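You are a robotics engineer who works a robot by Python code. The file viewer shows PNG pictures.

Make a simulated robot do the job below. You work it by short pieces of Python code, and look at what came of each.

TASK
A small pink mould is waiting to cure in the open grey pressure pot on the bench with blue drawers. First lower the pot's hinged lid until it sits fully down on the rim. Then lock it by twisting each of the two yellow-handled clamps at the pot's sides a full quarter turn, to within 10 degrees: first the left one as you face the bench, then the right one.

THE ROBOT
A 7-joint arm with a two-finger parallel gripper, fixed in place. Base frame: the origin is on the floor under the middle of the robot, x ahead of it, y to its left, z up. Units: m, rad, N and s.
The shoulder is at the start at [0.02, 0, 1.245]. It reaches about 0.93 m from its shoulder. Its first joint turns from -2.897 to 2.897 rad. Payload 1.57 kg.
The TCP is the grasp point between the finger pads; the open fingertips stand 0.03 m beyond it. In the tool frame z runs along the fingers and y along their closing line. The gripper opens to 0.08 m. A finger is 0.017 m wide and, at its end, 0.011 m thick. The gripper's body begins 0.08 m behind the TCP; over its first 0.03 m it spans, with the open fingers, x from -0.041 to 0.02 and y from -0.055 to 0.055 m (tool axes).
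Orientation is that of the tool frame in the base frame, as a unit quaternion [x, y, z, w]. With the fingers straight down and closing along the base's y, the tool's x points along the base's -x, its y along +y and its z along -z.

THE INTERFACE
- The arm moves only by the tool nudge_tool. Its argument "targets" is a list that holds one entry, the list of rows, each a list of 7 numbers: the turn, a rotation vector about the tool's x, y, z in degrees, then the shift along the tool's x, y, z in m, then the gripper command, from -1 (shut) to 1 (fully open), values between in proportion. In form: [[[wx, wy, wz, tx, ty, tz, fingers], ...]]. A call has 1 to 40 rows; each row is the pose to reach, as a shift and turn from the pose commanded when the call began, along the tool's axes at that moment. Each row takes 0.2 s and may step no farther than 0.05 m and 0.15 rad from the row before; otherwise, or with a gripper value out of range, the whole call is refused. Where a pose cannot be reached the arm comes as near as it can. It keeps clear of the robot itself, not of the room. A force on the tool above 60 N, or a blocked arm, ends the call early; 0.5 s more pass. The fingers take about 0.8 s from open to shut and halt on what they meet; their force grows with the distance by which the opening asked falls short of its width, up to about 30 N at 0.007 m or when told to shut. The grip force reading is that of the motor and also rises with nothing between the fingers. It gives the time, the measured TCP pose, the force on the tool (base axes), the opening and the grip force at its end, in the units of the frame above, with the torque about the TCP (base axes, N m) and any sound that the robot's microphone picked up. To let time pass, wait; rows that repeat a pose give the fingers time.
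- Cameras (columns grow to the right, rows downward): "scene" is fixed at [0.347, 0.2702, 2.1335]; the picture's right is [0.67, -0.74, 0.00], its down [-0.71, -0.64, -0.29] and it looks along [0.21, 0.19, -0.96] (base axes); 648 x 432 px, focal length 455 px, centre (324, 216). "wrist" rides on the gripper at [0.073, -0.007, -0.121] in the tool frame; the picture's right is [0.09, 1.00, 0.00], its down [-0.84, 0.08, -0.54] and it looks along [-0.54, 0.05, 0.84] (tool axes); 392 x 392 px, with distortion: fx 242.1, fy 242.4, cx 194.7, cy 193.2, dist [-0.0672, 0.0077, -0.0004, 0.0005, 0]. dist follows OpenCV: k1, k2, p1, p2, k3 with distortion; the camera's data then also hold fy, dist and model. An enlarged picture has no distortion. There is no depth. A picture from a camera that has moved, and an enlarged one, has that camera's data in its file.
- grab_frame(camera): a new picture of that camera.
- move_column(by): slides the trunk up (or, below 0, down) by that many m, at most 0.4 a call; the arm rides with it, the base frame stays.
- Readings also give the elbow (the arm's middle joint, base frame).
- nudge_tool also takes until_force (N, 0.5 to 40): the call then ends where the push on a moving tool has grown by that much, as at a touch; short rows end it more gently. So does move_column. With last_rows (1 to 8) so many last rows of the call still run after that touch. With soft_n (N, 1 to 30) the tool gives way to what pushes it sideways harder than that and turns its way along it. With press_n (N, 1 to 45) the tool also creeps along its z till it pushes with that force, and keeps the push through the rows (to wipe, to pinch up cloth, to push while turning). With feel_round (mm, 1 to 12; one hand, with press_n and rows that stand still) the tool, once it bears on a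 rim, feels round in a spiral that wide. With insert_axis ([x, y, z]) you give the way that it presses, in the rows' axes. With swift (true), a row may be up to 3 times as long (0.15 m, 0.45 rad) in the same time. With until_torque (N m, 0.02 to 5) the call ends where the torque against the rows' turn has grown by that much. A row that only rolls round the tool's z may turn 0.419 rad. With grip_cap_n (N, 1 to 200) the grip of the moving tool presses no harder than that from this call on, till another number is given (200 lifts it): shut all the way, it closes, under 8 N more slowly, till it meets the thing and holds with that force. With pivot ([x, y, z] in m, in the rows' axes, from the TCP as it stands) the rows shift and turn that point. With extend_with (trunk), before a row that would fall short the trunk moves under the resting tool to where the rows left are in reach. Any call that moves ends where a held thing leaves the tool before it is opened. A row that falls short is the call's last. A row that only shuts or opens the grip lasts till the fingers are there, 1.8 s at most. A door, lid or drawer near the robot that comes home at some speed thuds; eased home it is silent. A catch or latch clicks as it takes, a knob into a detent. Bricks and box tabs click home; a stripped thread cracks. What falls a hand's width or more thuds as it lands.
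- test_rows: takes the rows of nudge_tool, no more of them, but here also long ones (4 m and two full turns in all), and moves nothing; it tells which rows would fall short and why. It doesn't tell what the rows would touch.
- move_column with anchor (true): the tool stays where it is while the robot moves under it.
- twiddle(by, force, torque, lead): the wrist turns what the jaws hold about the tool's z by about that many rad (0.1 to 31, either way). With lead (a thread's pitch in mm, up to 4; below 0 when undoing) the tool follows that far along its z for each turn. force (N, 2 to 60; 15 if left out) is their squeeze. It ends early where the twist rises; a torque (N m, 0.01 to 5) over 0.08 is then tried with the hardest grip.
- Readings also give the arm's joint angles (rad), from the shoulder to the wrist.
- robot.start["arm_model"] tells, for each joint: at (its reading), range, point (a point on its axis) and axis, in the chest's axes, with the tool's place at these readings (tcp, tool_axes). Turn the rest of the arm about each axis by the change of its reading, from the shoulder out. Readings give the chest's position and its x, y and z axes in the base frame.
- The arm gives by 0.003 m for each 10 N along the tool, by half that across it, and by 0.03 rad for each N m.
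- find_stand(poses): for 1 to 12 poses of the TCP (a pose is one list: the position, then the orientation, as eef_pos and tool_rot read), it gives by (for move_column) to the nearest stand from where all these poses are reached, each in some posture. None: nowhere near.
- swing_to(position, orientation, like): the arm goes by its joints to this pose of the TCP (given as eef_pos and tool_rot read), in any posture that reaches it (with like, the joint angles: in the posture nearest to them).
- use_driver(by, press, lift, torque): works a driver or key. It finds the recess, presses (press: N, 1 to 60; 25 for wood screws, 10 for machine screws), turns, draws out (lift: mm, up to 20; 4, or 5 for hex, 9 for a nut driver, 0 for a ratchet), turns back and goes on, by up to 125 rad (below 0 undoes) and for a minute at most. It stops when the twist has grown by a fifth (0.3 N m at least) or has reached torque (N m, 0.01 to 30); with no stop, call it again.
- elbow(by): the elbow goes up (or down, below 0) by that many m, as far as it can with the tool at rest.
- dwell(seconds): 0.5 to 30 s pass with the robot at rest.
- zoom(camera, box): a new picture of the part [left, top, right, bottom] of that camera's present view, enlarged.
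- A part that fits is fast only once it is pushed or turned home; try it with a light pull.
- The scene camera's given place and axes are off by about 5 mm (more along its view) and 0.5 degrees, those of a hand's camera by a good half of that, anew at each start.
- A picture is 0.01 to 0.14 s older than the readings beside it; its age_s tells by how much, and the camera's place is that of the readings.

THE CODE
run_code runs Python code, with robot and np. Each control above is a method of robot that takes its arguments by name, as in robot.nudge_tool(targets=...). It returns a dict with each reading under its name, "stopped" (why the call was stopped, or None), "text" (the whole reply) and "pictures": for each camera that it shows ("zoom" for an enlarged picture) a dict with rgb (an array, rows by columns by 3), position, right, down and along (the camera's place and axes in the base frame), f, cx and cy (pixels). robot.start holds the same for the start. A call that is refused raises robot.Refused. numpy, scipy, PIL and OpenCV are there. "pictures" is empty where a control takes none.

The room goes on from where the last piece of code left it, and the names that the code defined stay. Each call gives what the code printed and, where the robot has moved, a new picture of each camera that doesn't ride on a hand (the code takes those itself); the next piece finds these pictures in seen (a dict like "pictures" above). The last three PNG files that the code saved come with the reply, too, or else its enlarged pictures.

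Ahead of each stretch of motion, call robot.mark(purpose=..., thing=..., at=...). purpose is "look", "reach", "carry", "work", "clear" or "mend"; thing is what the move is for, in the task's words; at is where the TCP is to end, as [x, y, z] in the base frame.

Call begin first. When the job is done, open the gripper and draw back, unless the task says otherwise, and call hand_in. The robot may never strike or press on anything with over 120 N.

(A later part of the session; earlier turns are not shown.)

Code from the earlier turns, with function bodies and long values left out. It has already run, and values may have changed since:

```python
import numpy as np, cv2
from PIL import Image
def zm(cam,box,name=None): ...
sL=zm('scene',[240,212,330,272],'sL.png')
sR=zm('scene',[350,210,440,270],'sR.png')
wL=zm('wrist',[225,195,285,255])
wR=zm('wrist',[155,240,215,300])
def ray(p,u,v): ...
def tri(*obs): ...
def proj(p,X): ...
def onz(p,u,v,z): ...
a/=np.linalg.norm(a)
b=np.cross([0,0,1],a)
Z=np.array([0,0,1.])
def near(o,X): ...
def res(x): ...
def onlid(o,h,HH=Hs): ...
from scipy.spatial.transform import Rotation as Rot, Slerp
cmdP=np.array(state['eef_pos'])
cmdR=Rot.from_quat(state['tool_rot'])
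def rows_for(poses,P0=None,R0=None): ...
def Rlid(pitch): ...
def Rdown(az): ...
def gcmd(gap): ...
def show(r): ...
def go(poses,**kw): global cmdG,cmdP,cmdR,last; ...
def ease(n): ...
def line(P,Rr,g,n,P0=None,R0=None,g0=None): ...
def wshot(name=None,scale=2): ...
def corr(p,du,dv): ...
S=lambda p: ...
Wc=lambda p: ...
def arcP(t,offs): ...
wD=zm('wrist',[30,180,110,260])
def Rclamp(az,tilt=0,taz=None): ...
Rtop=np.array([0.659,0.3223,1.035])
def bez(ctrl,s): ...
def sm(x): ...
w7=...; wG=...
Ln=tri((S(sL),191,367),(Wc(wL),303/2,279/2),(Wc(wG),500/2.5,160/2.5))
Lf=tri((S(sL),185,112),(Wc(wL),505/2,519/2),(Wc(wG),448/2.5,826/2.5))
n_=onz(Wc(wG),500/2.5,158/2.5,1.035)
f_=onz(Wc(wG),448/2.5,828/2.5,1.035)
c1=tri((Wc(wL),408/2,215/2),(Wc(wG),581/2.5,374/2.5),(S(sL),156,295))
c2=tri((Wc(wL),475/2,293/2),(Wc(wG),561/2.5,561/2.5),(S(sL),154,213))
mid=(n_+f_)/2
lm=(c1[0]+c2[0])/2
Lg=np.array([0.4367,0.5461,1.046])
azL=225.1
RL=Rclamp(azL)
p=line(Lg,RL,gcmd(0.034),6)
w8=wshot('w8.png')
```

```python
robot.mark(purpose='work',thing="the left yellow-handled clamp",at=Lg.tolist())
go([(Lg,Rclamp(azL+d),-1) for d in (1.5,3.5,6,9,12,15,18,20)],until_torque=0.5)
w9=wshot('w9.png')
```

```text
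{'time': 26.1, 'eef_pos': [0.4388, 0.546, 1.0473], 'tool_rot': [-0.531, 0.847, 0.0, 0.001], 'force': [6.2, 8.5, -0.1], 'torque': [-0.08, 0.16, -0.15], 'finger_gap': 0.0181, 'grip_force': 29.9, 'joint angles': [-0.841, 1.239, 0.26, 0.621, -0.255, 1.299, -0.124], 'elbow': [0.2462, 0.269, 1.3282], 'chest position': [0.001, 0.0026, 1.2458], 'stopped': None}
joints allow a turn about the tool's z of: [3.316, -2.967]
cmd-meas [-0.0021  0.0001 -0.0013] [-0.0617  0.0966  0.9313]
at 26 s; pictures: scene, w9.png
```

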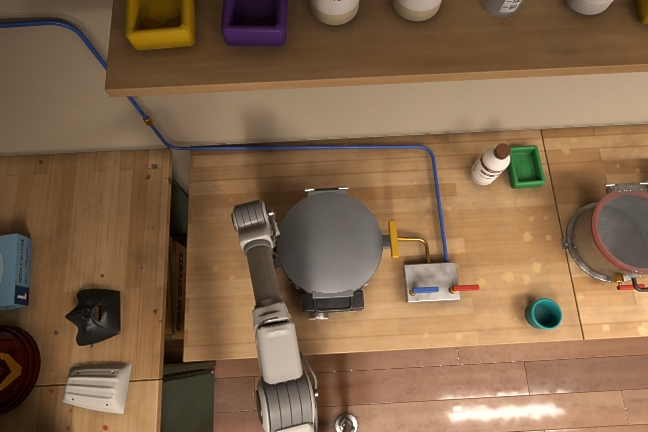

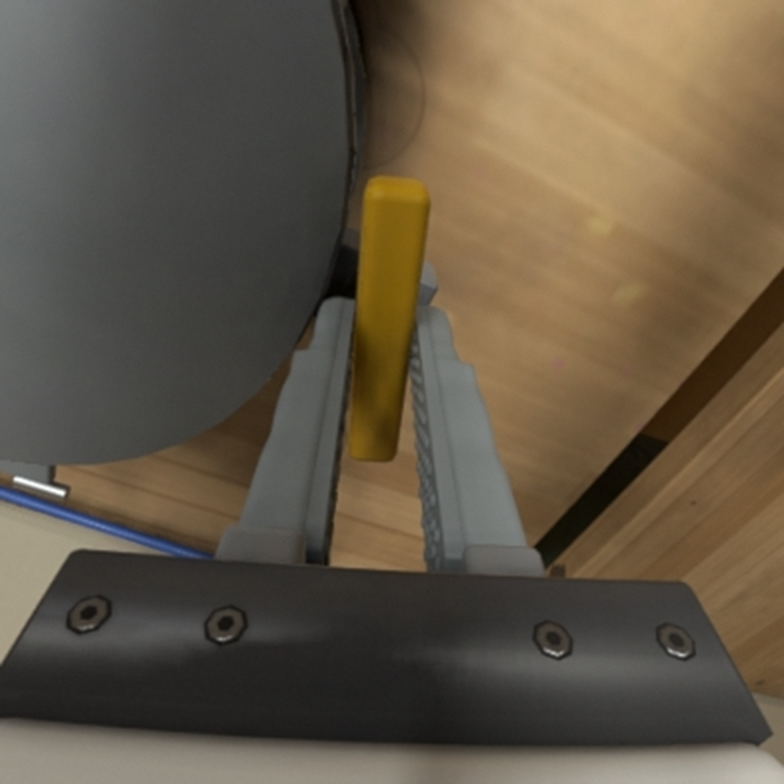

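```python
for nm,w in (('w8',w8),('w9',w9)):
    for z in (1.033,1.035,1.037):
        n_=onz(Wc(w),397/2,191/2,z);f_=onz(Wc(w),372/2,461/2,z);print(nm,z,(n_+f_)/2,np.linalg.norm(n_-f_),((n_+f_)/2)@b)
    print(w['position'])
# post of right clamp vs its handle
pb=tri((Wc(wD),312/2,222/2),(Wc(wR),(1086-784)/2,305/2));print('post base R',pb,pb[0]@b,pb[0]@a, 'handle',Rtop@b,Rtop@a)
# lug edges of right clamp
k1=tri((Wc(wD),236/2,330/2),(Wc(wR),(1007-784)/2,291/2));print(k1,k1[0]@b)
# lid circle in w8/w9/w7
for nm,w,uv in (('w7',w7,[(222,0),(290,100),(325,200),(330,280),(190,445),(100,461),(0,437)]),):
    for z in (1.005,1.008,1.011):
        P=np.array([onz(Wc(w),u/2,v/2,z) for u,v in uv]);A=np.c_[2*P[:,:2],np.ones(len(P))];s=np.linalg.lstsq(A,(P[:,:2]**2).sum(1),rcond=None)[0]
        print(nm,z,s[:2],np.sqrt(s[2]+s[0]**2+s[1]**2),s[:2]@b[:2])
wI=zm('wrist',[140,75,260,195]); Image.fromarray(wI['rgb']).resize((980,980),Image.LANCZOS).save('wI.png')
```

```text
w8 1.033 [0.4386 0.5465 1.033 ] 0.09346903539620857 0.6963667644278586
w8 1.035 [0.4379 0.5457 1.035 ] 0.09207916126392286 0.6953200711947009
w8 1.037 [0.4373 0.5449 1.037 ] 0.09068928713163728 0.6942733779615431
[0.3929 0.4927 1.1675]
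w9 1.033 [0.439  0.5452 1.033 ] 0.09550627395587055 0.6956511818585868
w9 1.035 [0.4386 0.5442 1.035 ] 0.09409866490714722 0.6946588479816371
w9 1.037 [0.4382 0.5432 1.037 ] 0.09269105585842412 0.6936665141046875
[0.412  0.4768 1.1687]
post base R (array([0.6494, 0.3271, 1.0063]), [0.0004357646830217547, 0.00043576468302176995]) 0.6912373919000917 0.22565050257944191 handle 0.6946684823229946 0.23578377736194497
(array([0.6528, 0.3059, 0.9998]), [0.000881619905474835, 0.0008816199054747385]) 0.6786936903046518
w7 1.005 [0.5543 0.4293] 0.13858336549545558 0.6957983968618918
w7 1.008 [0.5521 0.4301] 0.13674782423061596 0.6948296088231732
w7 1.011 [0.55   0.4309] 0.13491228296577382 0.6938608207844557
None {'position': [0.412, 0.4768, 1.1687], 'right': [-0.9367, 0.3502, -0.0002], 'down': [0.2937, 0.7858, 0.5443], 'along': [0.1907, 0.5098, -0.8389], 'f': 775.2, 'cx': 178.6, 'cy': 385.9, 'age_s': 0.044} (392, 392, 3)
at 26 s; pictures: wI.png
```

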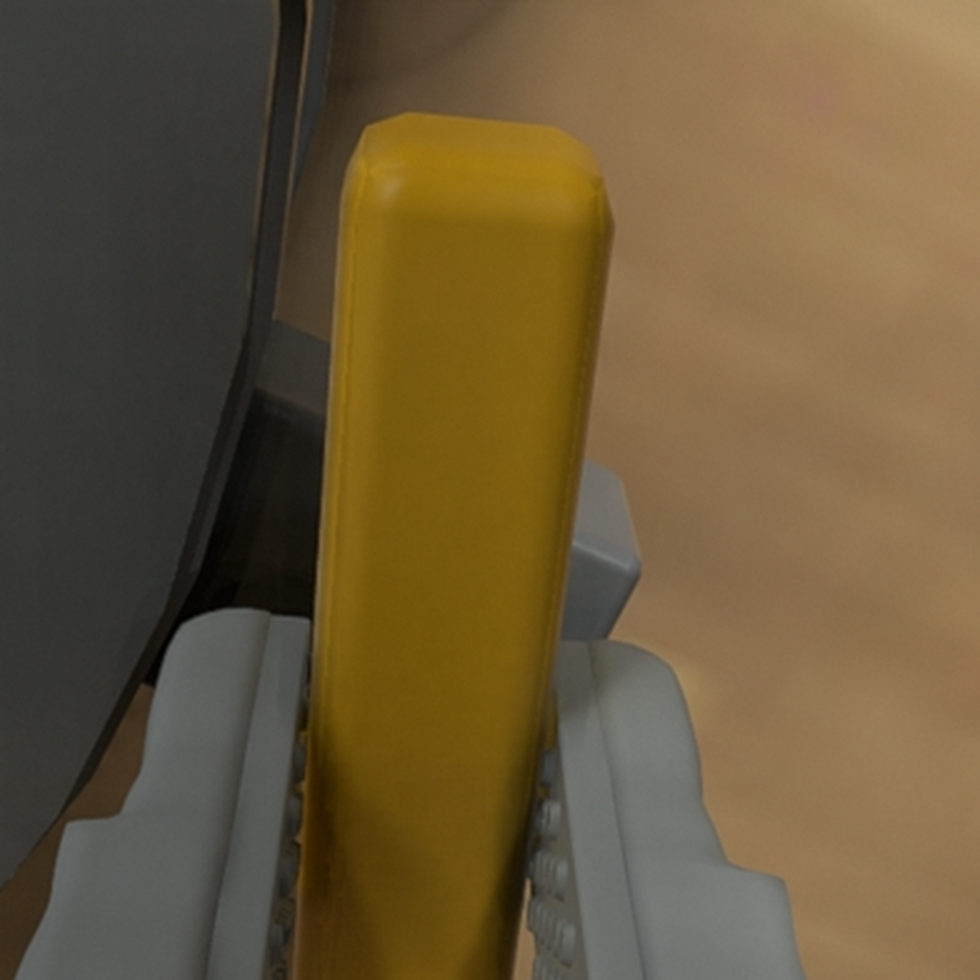

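```python
A_L=np.array([0.4372,0.5477,1.0463])+0.004*b
def Lpose(d): return (A_L+Rot.from_euler('z',d,degrees=True).apply(-0.004*b),Rclamp(azL+d),-1)
ds=[23,28,35,43,51,59,67,74,80,84,87,89.5,91.5]
robot.mark(purpose='work',thing="the left yellow-handled clamp",at=Lpose(90)[0].tolist())
go([Lpose(d) for d in ds],until_torque=0.5)
def yaw(r):
    x=Rot.from_quat(r['tool_rot']).apply([1,0,0]);return np.degrees(np.arctan2(x[1],x[0]))%360
print('turned',yaw(last)-azL)
w10=wshot('w10.png')
```

```text
{'time': 28.9, 'eef_pos': [0.4426, 0.547, 1.0471], 'tool_rot': [0.925, -0.381, -0.001, -0.001], 'force': [-0.1, 1.2, 0.6], 'torque': [0.06, 0.01, -0.54], 'finger_gap': 0.0181, 'grip_force': 29.8, 'joint angles': [-0.805, 1.285, 0.414, 0.555, -0.405, 1.346, -1.335], 'elbow': [0.2526, 0.2651, 1.3166], 'chest position': [-0.0004, -0.0007, 1.244], 'stopped': None}
joints allow a turn about the tool's z of: [4.538, -1.745]
cmd-meas [ 0.0003  0.0008 -0.0008] [-0.1488 -0.0641  1.3727]
turned 90.12735015951333
at 29 s; pictures: scene, w10.png
```

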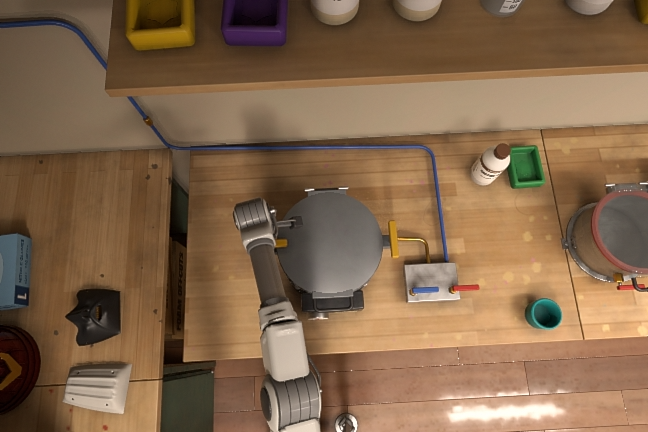

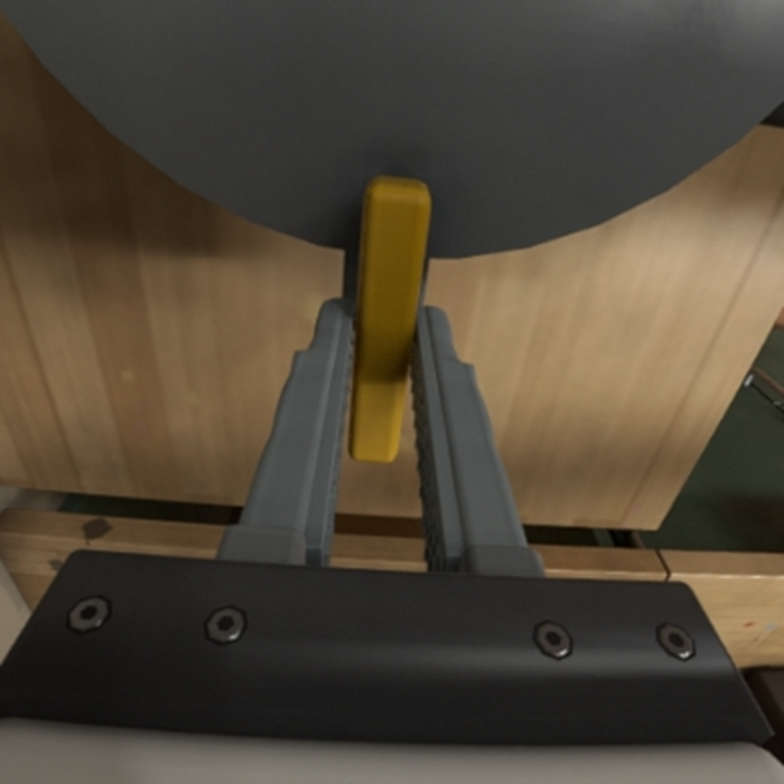

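```python
A_R=np.array([0.6628,0.3268,1.027])
taz=np.degrees(np.arctan2(-A_R[1],0.02-A_R[0]))%360;print(taz)
def Rpose(d,tau,back=0.019,g=-1,A=None):
    A=A_R if A is None else A
    Rr=Rclamp(azL+d,tau,taz);return (A-Rr.apply([0,0,back]),Rr,g)
P0=cmdP.copy();R0=cmdR
for tau in (6,7,8,9,10):
    ps=[(P0+Z*0.05,R0,0),Rpose(0,tau,0.08)]+[Rpose(d,tau) for d in (0,45,92,0,-45,-92)]
    print(tau,robot.test_rows(targets=rows_for(ps))['text'])
```

```text
206.94881771456383
6 would fall short: row 8 (row 8: the arm is stretched; short by 0.002 m and 4.084 rad; another posture of the arm reaches the last pose; with extend_with the robot looks for a place from which the rows are in reach)
7 would fall short: row 8 (row 8: the arm is stretched; short by 0.002 m and 3.84 rad; another posture of the arm reaches the last pose; with extend_with the robot looks for a place from which the rows are in reach)
8 would fall short: row 8 (row 8: the arm is stretched; short by 0.002 m and 3.648 rad; another posture of the arm reaches the last pose; with extend_with the robot looks for a place from which the rows are in reach)
9 would fall short: row 8 (row 8: the arm is stretched; short by 0.002 m and 3.386 rad; another posture of the arm reaches the last pose; with extend_with the robot looks for a place from which the rows are in reach)
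10 would fall short: row 8 (row 8: the arm is stretched; short by 0.003 m and 2.915 rad; another posture of the arm reaches the last pose; with extend_with the robot looks for a place from which the rows are in reach)
at 29 s; pictures: scene
```

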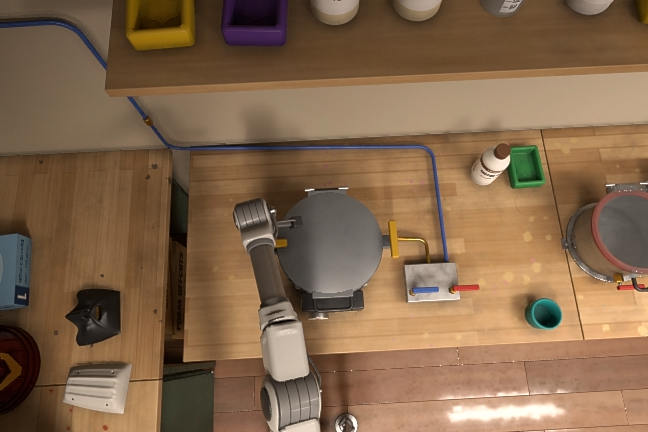

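```python
tau=8;g3=gcmd(0.036)
R0=Rclamp(azL+90.2);P0=cmdP.copy()
P1=P0+Z*0.04
preR,RR,_=Rpose(0,tau,0.08)
sl=Slerp([0,1],Rot.concatenate([R0,RR]))
ctrl=[P1,P1+Z*0.05-b*0.02,preR+Z*0.05-b*0.03-a*0.02,preR]
path=[(bez(ctrl,s),sl(s),g3) for s in ease(18)]
rel=[(P0,R0,g3)]+line(P1,R0,g3,3,R0=R0,g0=g3)
t=robot.test_rows(targets=rows_for(rel+path))['text'];print(t)
print(np.array([p[0] for p in path])[::2])
if 'every row' in t:
    robot.mark(purpose='clear',thing="the left yellow-handled clamp",at=P1.tolist())
    go(rel)
    w11=wshot('w11.png')
    robot.mark(purpose='reach',thing="the right yellow-handled clamp",at=Rpose(0,tau)[0].tolist())
    go(path)
    w12=wshot('w12.png')
    wJ=zm('wrist',[120,60,270,210]); Image.fromarray(wJ['rgb']).resize((980,980),Image.LANCZOS).save('wJ.png')
```

```text
every row is in reach
[[0.4426 0.5473 1.0876]
 [0.443  0.5414 1.0969]
 [0.4542 0.5208 1.1111]
 [0.4839 0.4805 1.125 ]
 [0.5293 0.4269 1.1338]
 [0.5788 0.3749 1.1345]
 [0.6189 0.339  1.1273]
 [0.6426 0.3238 1.1162]
 [0.6519 0.3216 1.1075]]
{'time': 30.1, 'eef_pos': [0.4427, 0.5474, 1.0882], 'tool_rot': [0.924, -0.383, -0.001, -0.001], 'force': [-0.9, -0.3, -0.2], 'torque': [0.01, 0.0, -0.02], 'finger_gap': 0.0362, 'grip_force': 0.1, 'joint angles': [-0.817, 1.248, 0.415, 0.503, -0.396, 1.431, -1.342], 'elbow': [0.2533, 0.2659, 1.3305], 'chest position': [-0.0003, -0.0008, 1.244], 'stopped': None}
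joints allow a turn about the tool's z of: [4.538, -1.745]
cmd-meas [ 0.0002  0.0004 -0.0019] [-0.1495 -0.0624  0.3282]
{'time': 34.1, 'eef_pos': [0.6525, 0.3211, 1.1076], 'tool_rot': [-0.381, 0.922, 0.006, 0.068], 'force': [0.6, 1.0, -0.2], 'torque': [-0.04, -0.01, 0.03], 'finger_gap': 0.0362, 'grip_force': 0.1, 'joint angles': [-0.421, 1.127, 0.155, 0.663, -0.148, 1.22, -0.264], 'elbow': [0.3282, 0.1427, 1.369], 'chest position': [-0.0001, -0.0008, 1.244], 'stopped': None}
joints allow a turn about the tool's z of: [3.491, -2.967]
cmd-meas [ 0.0004  0.0007 -0.0014] [-0.0126 -0.1988  0.189 ]
None {'position': [0.591, 0.2579, 1.2181], 'right': [-0.764, 0.6432, -0.051], 'down': [0.4679, 0.6067, 0.6426], 'along': [0.4443, 0.4671, -0.7645], 'f': 615.8, 'cx': 195.3, 'cy': 348.2, 'age_s': 0.029} (392, 392, 3)
at 34 s; pictures: scene, w11.png, w12.png, wJ.png
```

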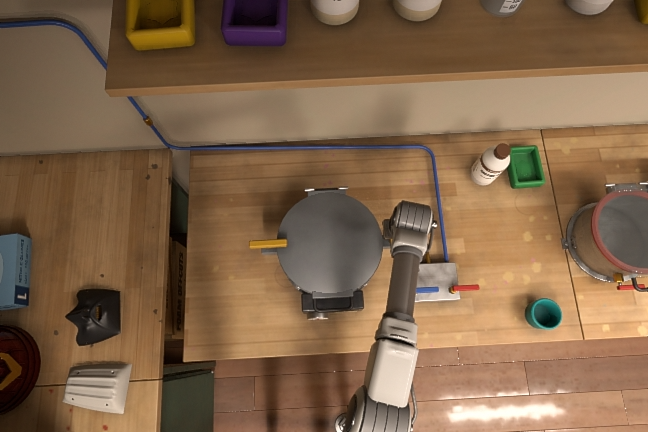

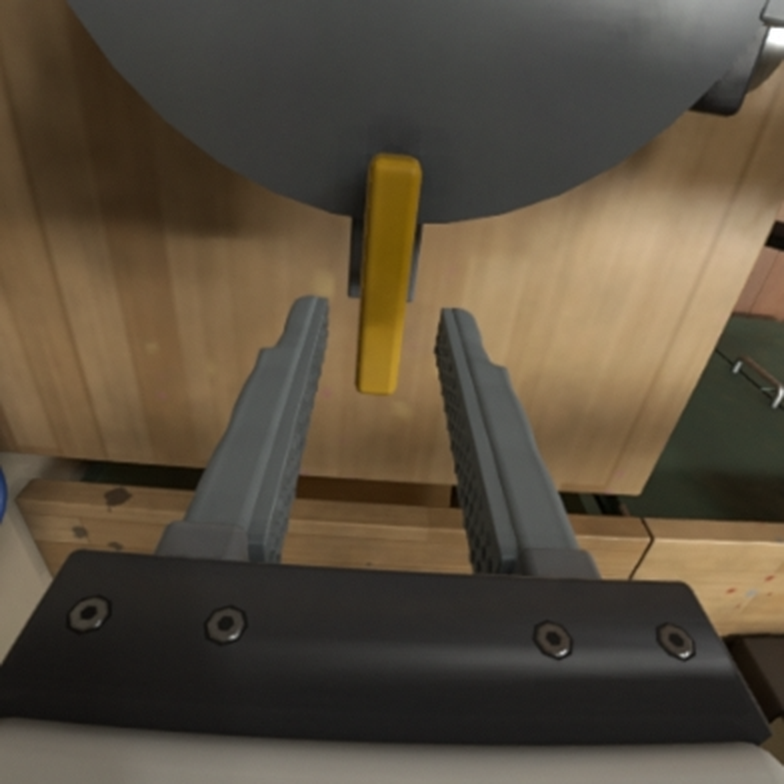

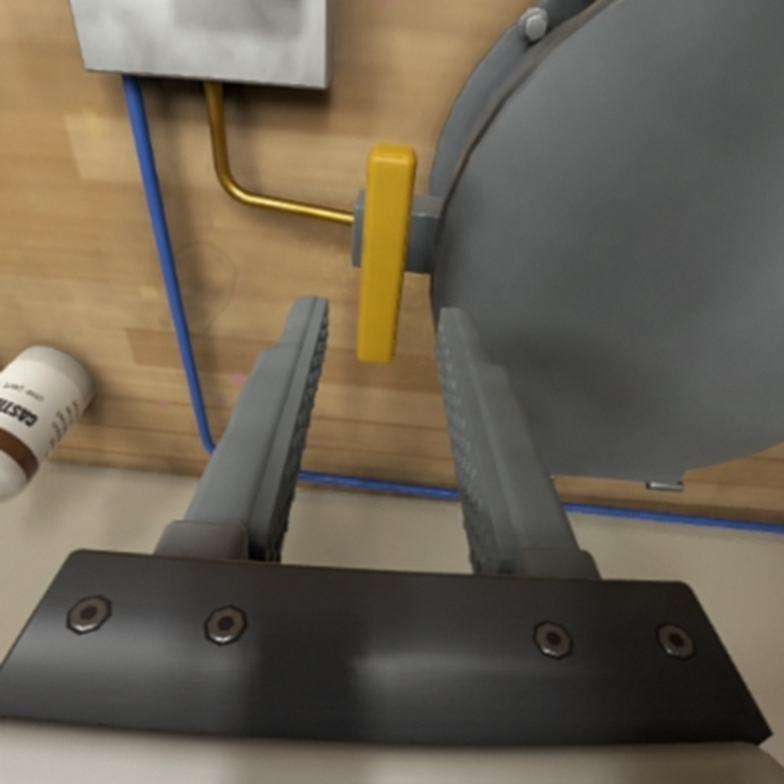

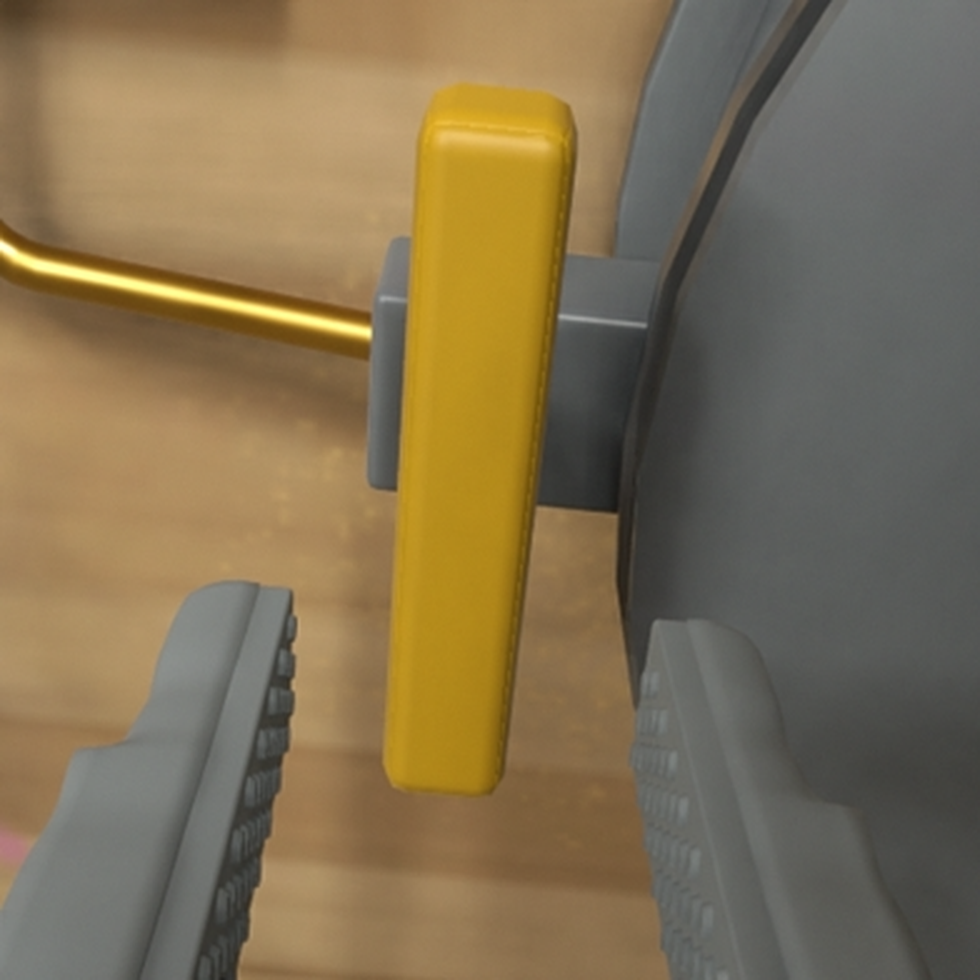

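```python
n_=onz(Wc(wJ),495/2.5,136/2.5,1.035);f_=onz(Wc(wJ),441/2.5,793/2.5,1.035);mR=(n_+f_)/2
print(mR,np.linalg.norm(n_-f_),np.degrees(np.arctan2(*(n_-f_)[[1,0]]))%360)
n2=onz(Wc(w11),395/2,164/2,1.035);f2=onz(Wc(w11),376/2,393/2,1.035);print('L after',(n2+f2)/2,np.linalg.norm(n2-f2),np.degrees(np.arctan2(*(n2-f2)[[1,0]]))%360)
A_R=np.array([mR[0]+0.0033,mR[1]+0.004,1.027]);print(A_R)
Pg,RR,_=Rpose(0,tau)
assert np.linalg.norm(A_R[:2]-[0.6628,0.3268])<0.005
robot.mark(purpose='reach',thing="the right yellow-handled clamp",at=Pg.tolist())
go(line(Pg,RR,gcmd(0.034),6)+[(Pg,RR,-1)])
w13=wshot('w13.png')
```

```text
[0.6598 0.3221 1.035 ] 0.09198109232513445 225.24882409492866
L after [0.4452 0.5462 1.035 ] 0.09181598976163152 315.6761889950584
[0.6631 0.3261 1.027 ]
{'time': 36.3, 'eef_pos': [0.6593, 0.3235, 1.0459], 'tool_rot': [-0.382, 0.922, 0.011, 0.065], 'force': [-1.8, 1.3, -0.2], 'torque': [0.2, 0.17, 0.03], 'finger_gap': 0.018, 'grip_force': 30.0, 'joint angles': [-0.419, 1.239, 0.154, 0.618, -0.147, 1.159, -0.274], 'elbow': [0.3364, 0.1504, 1.3325], 'chest position': [-0.0004, -0.0006, 1.244], 'stopped': None}
joints allow a turn about the tool's z of: [3.491, -2.793]
cmd-meas [ 0.0014  0.0014 -0.0001] [-0.4009 -0.734   0.0417]
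at 36 s; pictures: scene, w13.png
```

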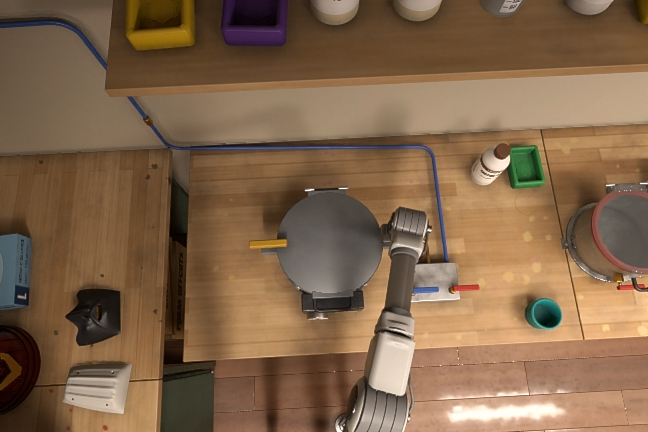

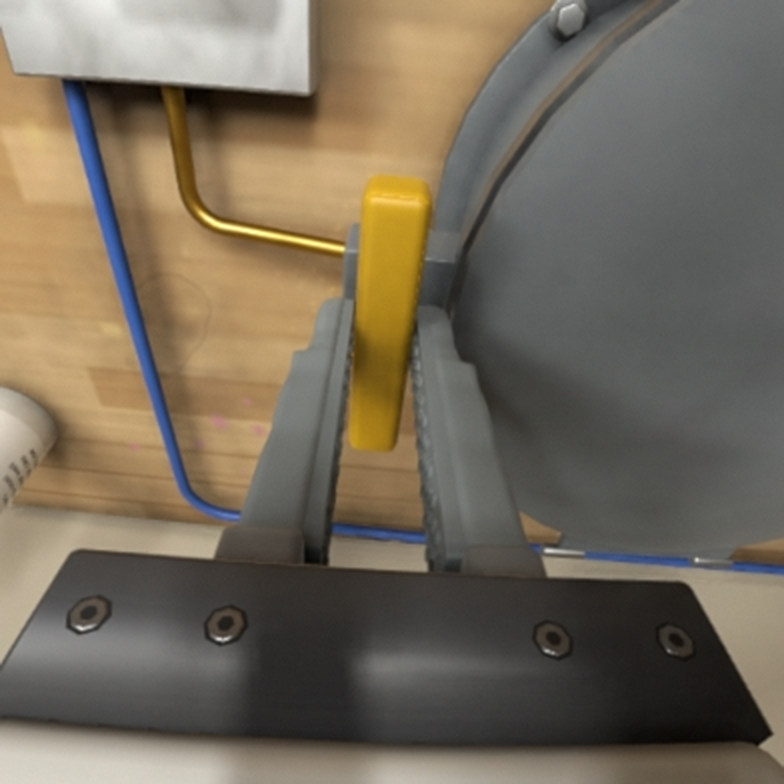

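```python
robot.mark(purpose='work',thing="the right yellow-handled clamp",at=Pg.tolist())
go([Rpose(d,tau) for d in (1.5,3.5,6,9,13,18,24,30)],until_torque=0.5)
print('turned',yaw(last)-azL)
w14=wshot('w14.png')
```

```text
{'time': 37.3, 'eef_pos': [0.6594, 0.3232, 1.0458], 'tool_rot': [-0.382, 0.922, 0.019, 0.063], 'force': [0.3, 1.4, 0.9], 'torque': [0.27, 0.19, -0.29], 'finger_gap': 0.0181, 'grip_force': 29.8, 'joint angles': [-0.41, 1.241, 0.164, 0.616, -0.138, 1.161, -0.286], 'elbow': [0.3408, 0.1456, 1.3321], 'chest position': [-0.0002, -0.0007, 1.244], 'stopped': 'stopped in row 3: the torque grew by the amount asked; the commanded pose is now the measured one'}
joints allow a turn about the tool's z of: [3.491, -2.793]
stopped in row 3: the torque grew by the amount asked; the commanded pose is now the measured one
cmd-meas [0. 0. 0.] [0. 0. 0.]
turned -0.04027632260479663
at 37 s; pictures: scene, w14.png
```

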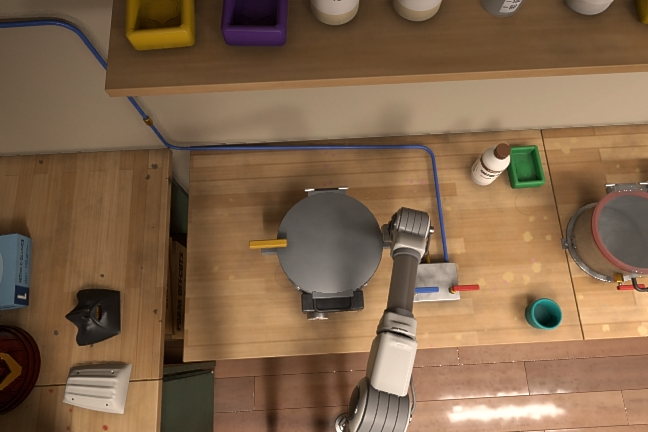

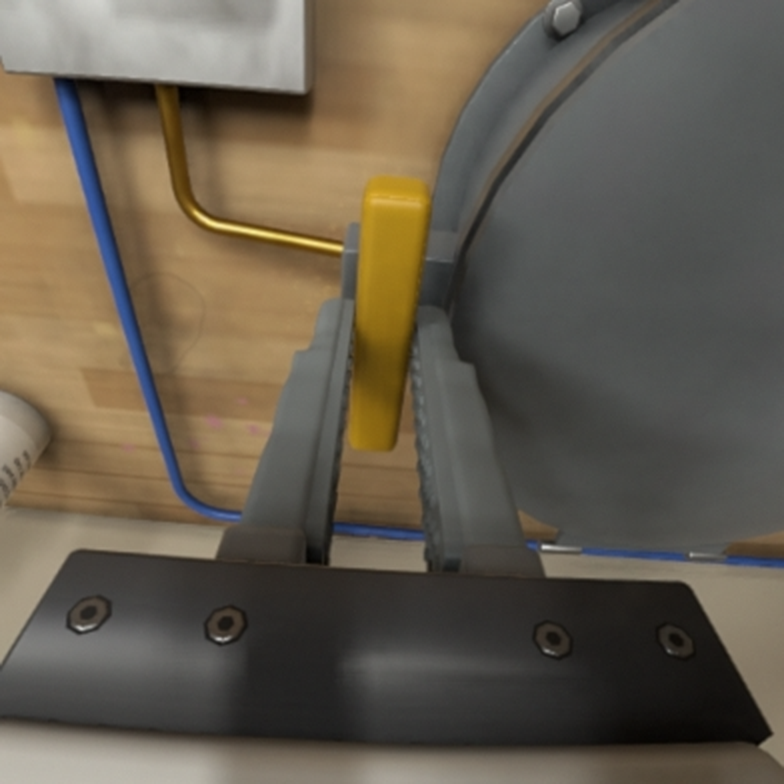

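```python
ps=[Rpose(-d,tau) for d in (1.5,3.5,6,10,15,21,28,35,40)]
print(robot.test_rows(targets=rows_for(ps+[Rpose(-d,tau) for d in (60,80,93)]))['text'])
robot.mark(purpose='work',thing="the right yellow-handled clamp",at=Pg.tolist())
go(ps,until_torque=0.8)
print('turned',yaw(last)-azL)
w15=wshot('w15.png')
```

```text
every row is in reach
{'time': 39.8, 'eef_pos': [0.6599, 0.3257, 1.0448], 'tool_rot': [-0.054, 0.996, 0.011, 0.067], 'force': [-1.7, 3.0, 0.2], 'torque': [-0.71, -0.21, 0.17], 'finger_gap': 0.018, 'grip_force': 29.7, 'joint angles': [-0.473, 1.237, 0.03, 0.614, -0.07, 1.157, 0.396], 'elbow': [0.3324, 0.1595, 1.3288], 'chest position': [-0.0005, -0.0005, 1.244], 'stopped': None}
joints allow a turn about the tool's z of: [2.793, -3.491]
cmd-meas [ 0.0008 -0.0008  0.001 ] [ 2.0856  0.5234 -0.9603]
turned -38.9507321076328
at 40 s; pictures: scene, w15.png
```

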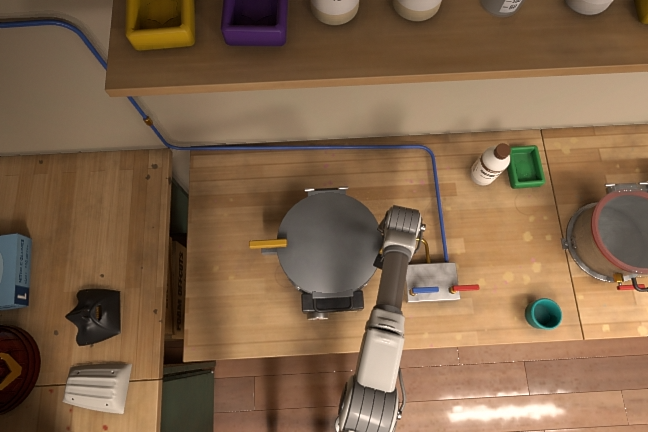

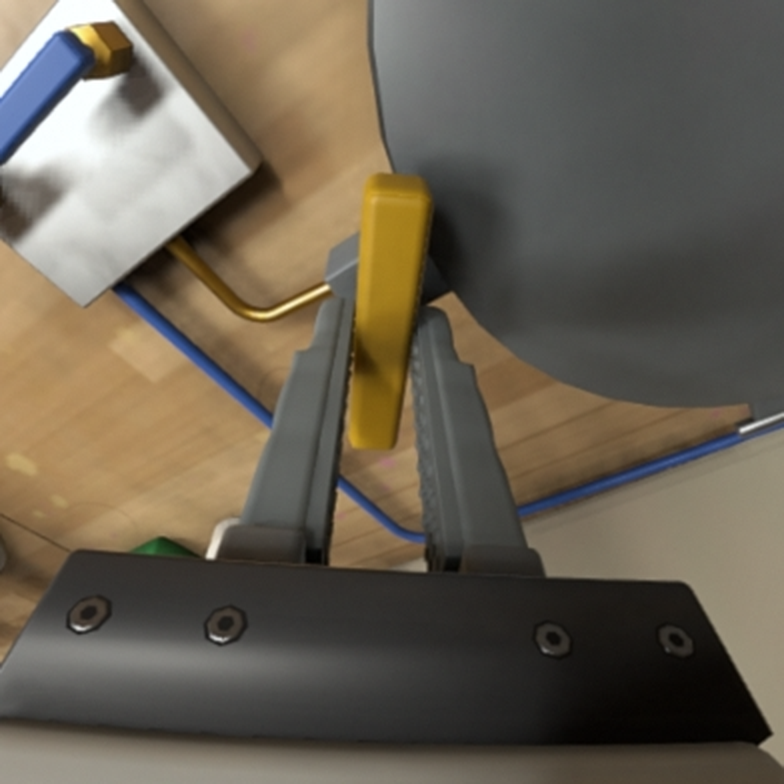

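```python
def Rpose2(d,al,be,back=0.019,g=-1):
    Rd=Rdown(azL+d);az=np.radians(azL+d)
    v=al*np.array([np.cos(az),np.sin(az),0])+be*np.array([-np.sin(az),np.cos(az),0])
    Rr=Rot.from_rotvec(np.radians(np.cross(Z,v)))*Rd
    return (A_R-Rr.apply([0,0,back]),Rr,g)
ds=[43,48,55,63,70,77,82,86,89,91,92.5]
ps=[Rpose2(-d,7.4,np.interp(d,[40,60,75,92.5],[3.0,2.6,3.4,5.0])) for d in ds]
t=robot.test_rows(targets=rows_for(ps))['text'];print(t)
if 'every row' in t:
    robot.mark(purpose='work',thing="the right yellow-handled clamp",at=ps[-1][0].tolist())
    go(ps,until_torque=0.45,grip_cap_n=22)
    print('turned',yaw(last)-azL)
    w16=wshot('w16.png')
    wK=zm('wrist',[120,70,290,240]); Image.fromarray(wK['rgb']).resize((980,980),Image.LANCZOS).save('wK.png')
```

```text
every row is in reach
{'time': 42.3, 'eef_pos': [0.6597, 0.3287, 1.0453], 'tool_rot': [0.389, 0.918, 0.007, 0.081], 'force': [1.4, 5.2, 0.1], 'torque': [-0.26, 0.22, 0.47], 'finger_gap': 0.0195, 'grip_force': 18.8, 'joint angles': [-0.548, 1.279, -0.143, 0.538, 0.019, 1.213, 1.309], 'elbow': [0.3245, 0.1815, 1.3188], 'chest position': [-0.0001, -0.0003, 1.244], 'stopped': None}
joints allow a turn about the tool's z of: [1.745, -4.538]
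cmd-meas [ 0.0005 -0.002   0.0005] [ 1.0437  0.1144 -1.393 ]
turned -91.34566034380319
None {'position': [0.5872, 0.3823, 1.1539], 'right': [0.6451, 0.7613, 0.0653], 'down': [0.5436, -0.5174, 0.6608], 'along': [0.5369, -0.3908, -0.7477], 'f': 543.9, 'cx': 171.9, 'cy': 284.7, 'age_s': 0.048} (392, 392, 3)
at 42 s; pictures: scene, w16.png, wK.png
```

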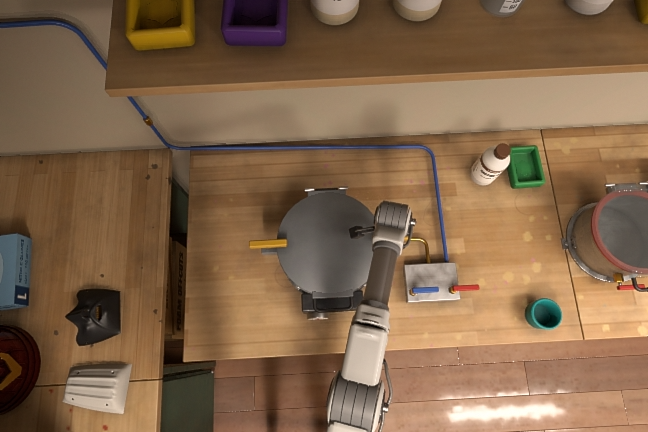

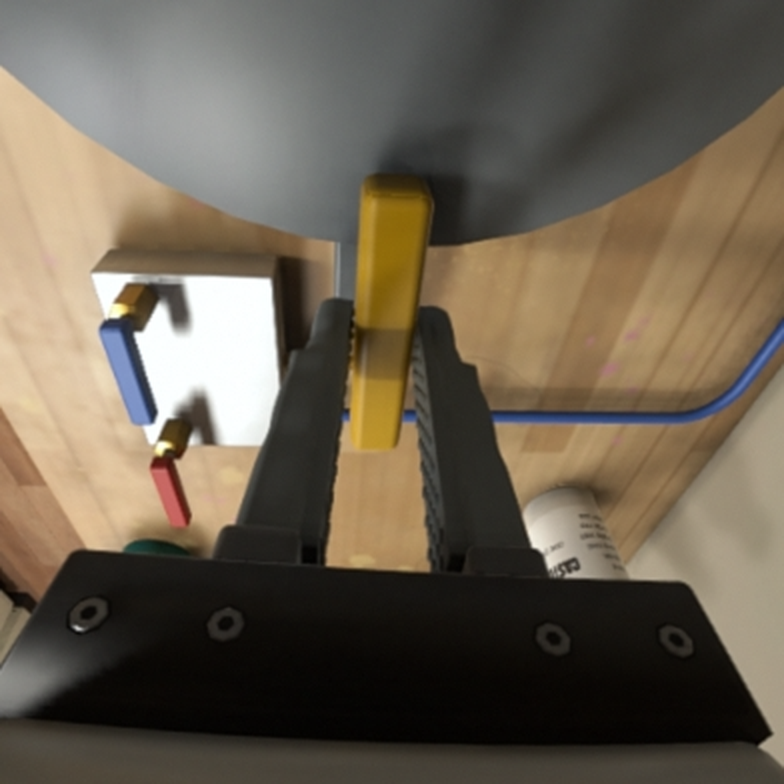

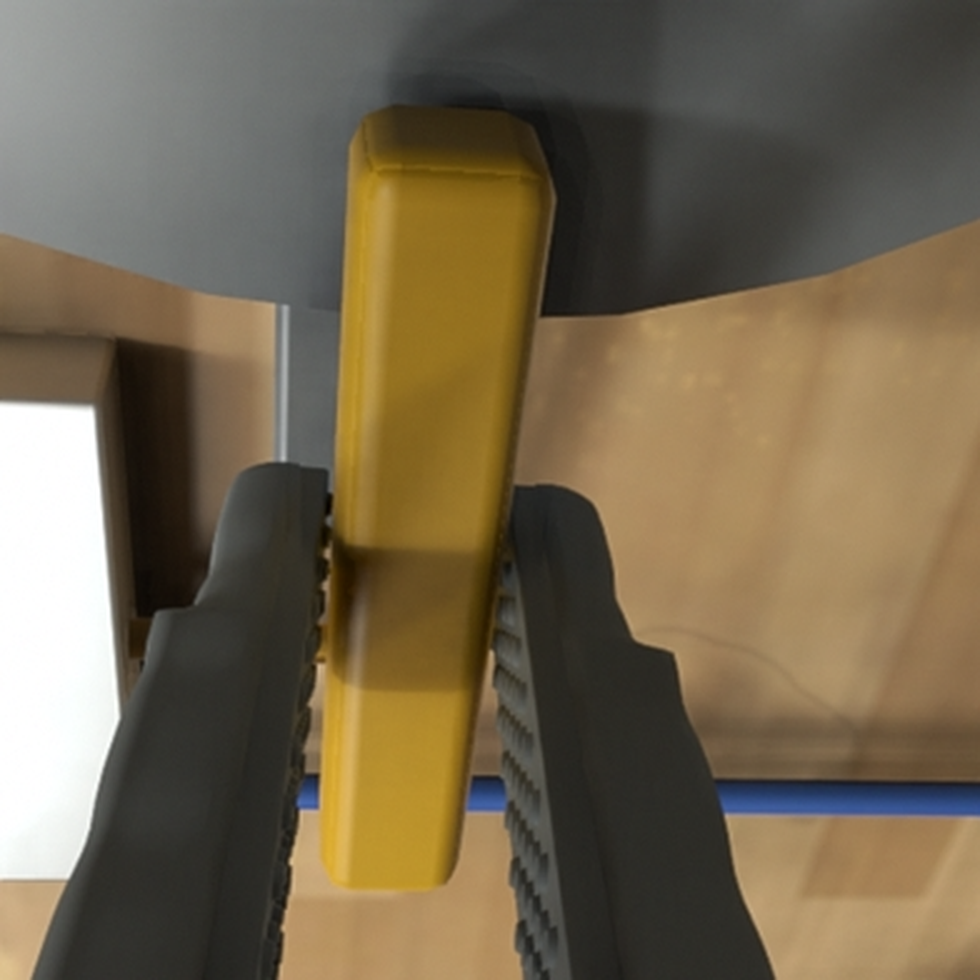

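```python
n_=onz(Wc(wK),455/2.5,187/2.5,1.035);f_=onz(Wc(wK),391/2.5,889/2.5,1.035);azR=np.degrees(np.arctan2(*(n_-f_)[[1,0]]))%360;print('right handle turned',225.25-azR)
assert abs(225.25-azR-90)<4
P0=cmdP.copy();R0=cmdR;zt2=R0.apply([0,0,1])
Pend=np.array([0.53,0.18,1.20])
ctrl=[P0,P0-zt2*0.10,P0-zt2*0.13+np.array([-0.03,-0.04,0]),Pend]
N=14
path=[(P0,R0,gcmd(0.04))]+[(bez(ctrl,s),R0,gcmd(0.04+0.04*sm(((i+1)/N-0.3)/0.5))) for i,s in enumerate(ease(N))]
print(np.array([R0.inv().apply(p[0]-P0) for p in path[:7]]))
t=robot.test_rows(targets=rows_for(path))['text'];print(t)
if 'every row' in t:
    robot.mark(purpose='clear',thing="the right yellow-handled clamp",at=Pend.tolist())
    go(path)
    sZ=zm('scene',[240,175,435,325],'sZ.png')
    w17=wshot('w17.png')
```

```text
right handle turned 89.86209816625765
[[ 0.      0.      0.    ]
 [-0.     -0.     -0.0043]
 [-0.0001 -0.0005 -0.016 ]
 [-0.0004 -0.0021 -0.0327]
 [-0.0012 -0.006  -0.0521]
 [-0.0027 -0.0133 -0.0721]
 [-0.0051 -0.0249 -0.0911]]
every row is in reach
{'time': 46.8, 'eef_pos': [0.5291, 0.1808, 1.1987], 'tool_rot': [0.399, 0.913, 0.01, 0.084], 'force': [0.3, -0.6, 0.9], 'torque': [0.01, -0.03, -0.01], 'finger_gap': 0.0798, 'grip_force': 0.0, 'joint angles': [-0.524, 0.476, -0.19, 1.587, -0.017, 0.949, 1.192], 'elbow': [0.1914, 0.09, 1.5523], 'chest position': [-0.0004, -0.0008, 1.244], 'stopped': None}
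joints allow a turn about the tool's z of: [2.618, -4.887]
cmd-meas [ 0.0009 -0.0008  0.0013] [ 0.7722  0.5939 -0.1393]
sZ.png {'position': [0.347, 0.2702, 2.1335], 'right': [0.67, -0.7424, 0.0], 'down': [-0.7107, -0.6414, -0.2892], 'along': [0.2147, 0.1938, -0.9573], 'f': 1309.9, 'cx': 285.1, 'cy': 118.1, 'age_s': 0.023} (432, 648, 3)
at 47 s; pictures: scene, sZ.png, w17.png
```

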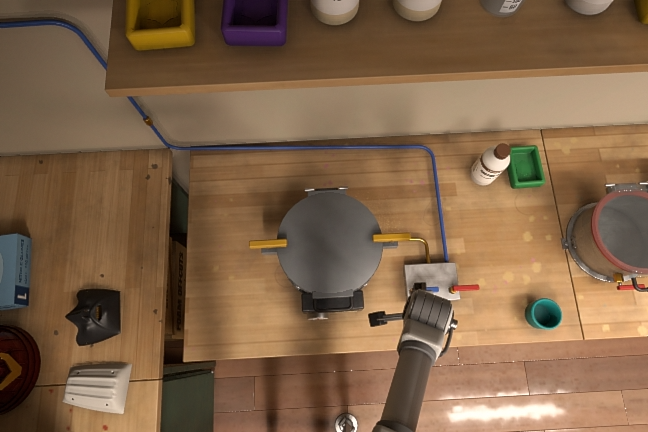

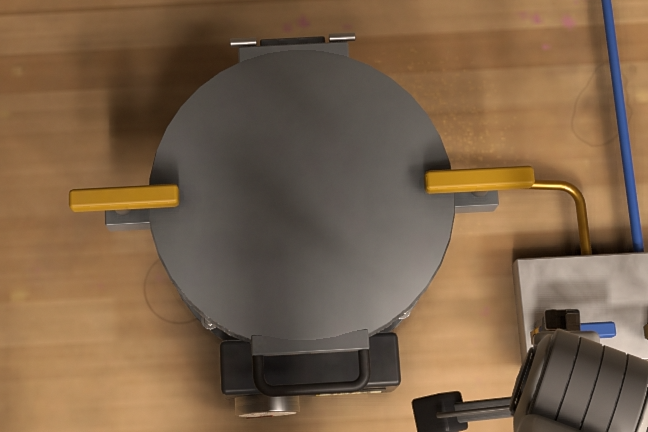

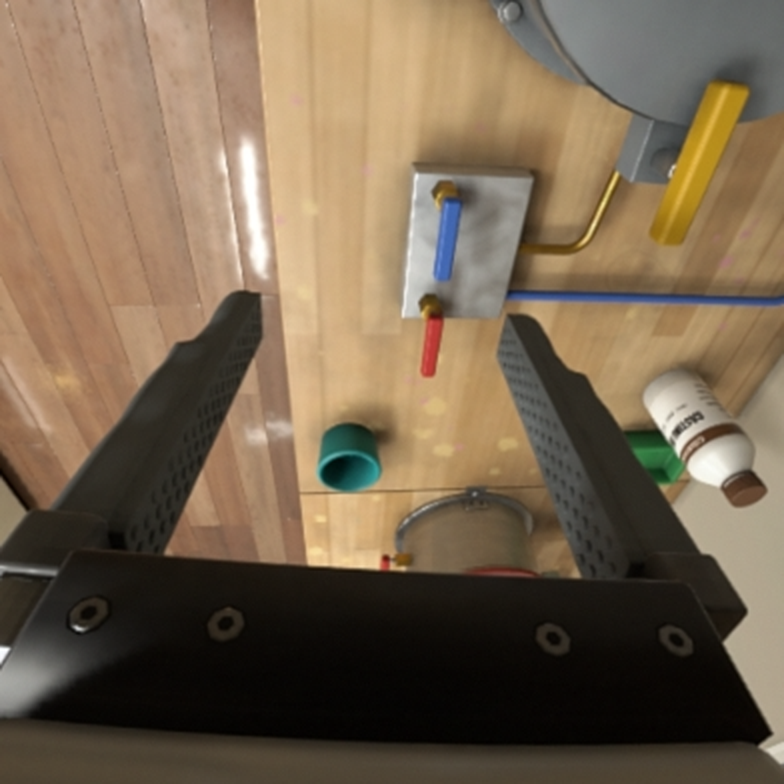

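```python
def axis_of(p,box=None):
    hsv=cv2.cvtColor(p['rgb'],cv2.COLOR_RGB2HSV)
    m=((hsv[...,0]>15)&(hsv[...,0]<28)&(hsv[...,1]>185)&(hsv[...,2]>90)).astype(np.uint8)
    m=cv2.morphologyEx(m,cv2.MORPH_OPEN,np.ones((21,21),np.uint8))
    n,lab,st,_=cv2.connectedComponentsWithStats(m);k=1+np.argmax(st[1:,4]);v,u=np.nonzero(lab==k)
    P=np.array([onz(p,x,y,1.03)[:2] for x,y in zip(u[::7],v[::7])]);w,V=np.linalg.eigh(np.cov(P.T))
    return np.degrees(np.arctan2(V[1,1],V[0,1]))%180
eL=zm('scene',[225,212,315,272]);eR=zm('scene',[350,210,440,270])
for nm,s0,s1 in(('left',sL,eL),('right',sR,eR)): print(nm,axis_of(s0),axis_of(s1),axis_of(s1)-axis_of(s0))
Image.fromarray(np.hstack([eL['rgb'],eR['rgb']])).save('end.png')
```

```text
None {'position': [0.347, 0.2702, 2.1335], 'right': [0.67, -0.7424, 0.0], 'down': [-0.7107, -0.6414, -0.2892], 'along': [0.2147, 0.1938, -0.9573], 'f': 3274.6, 'cx': 712.8, 'cy': 28.8, 'age_s': 0.023} (432, 648, 3)
None {'position': [0.347, 0.2702, 2.1335], 'right': [0.67, -0.7424, 0.0], 'down': [-0.7107, -0.6414, -0.2892], 'along': [0.2147, 0.1938, -0.9573], 'f': 3274.6, 'cx': -187.2, 'cy': 43.2, 'age_s': 0.023} (432, 648, 3)
left 44.9416319652197 135.1315271283886 90.1898951631689
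right 44.879236790422965 133.24464422501893 88.36540743459597
at 47 s; pictures: end.png
```

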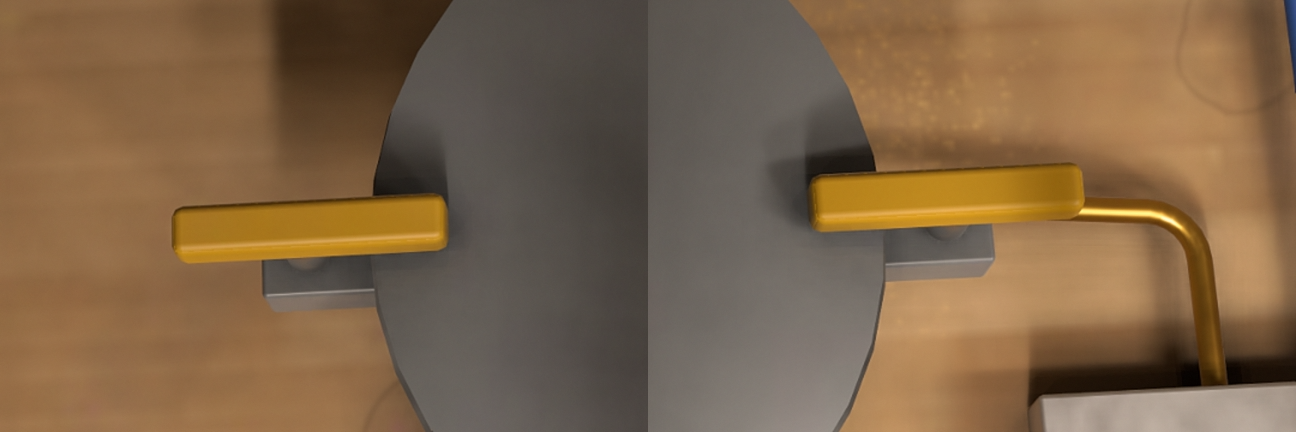

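Request:
hand_in()

```text
Handed in.
```

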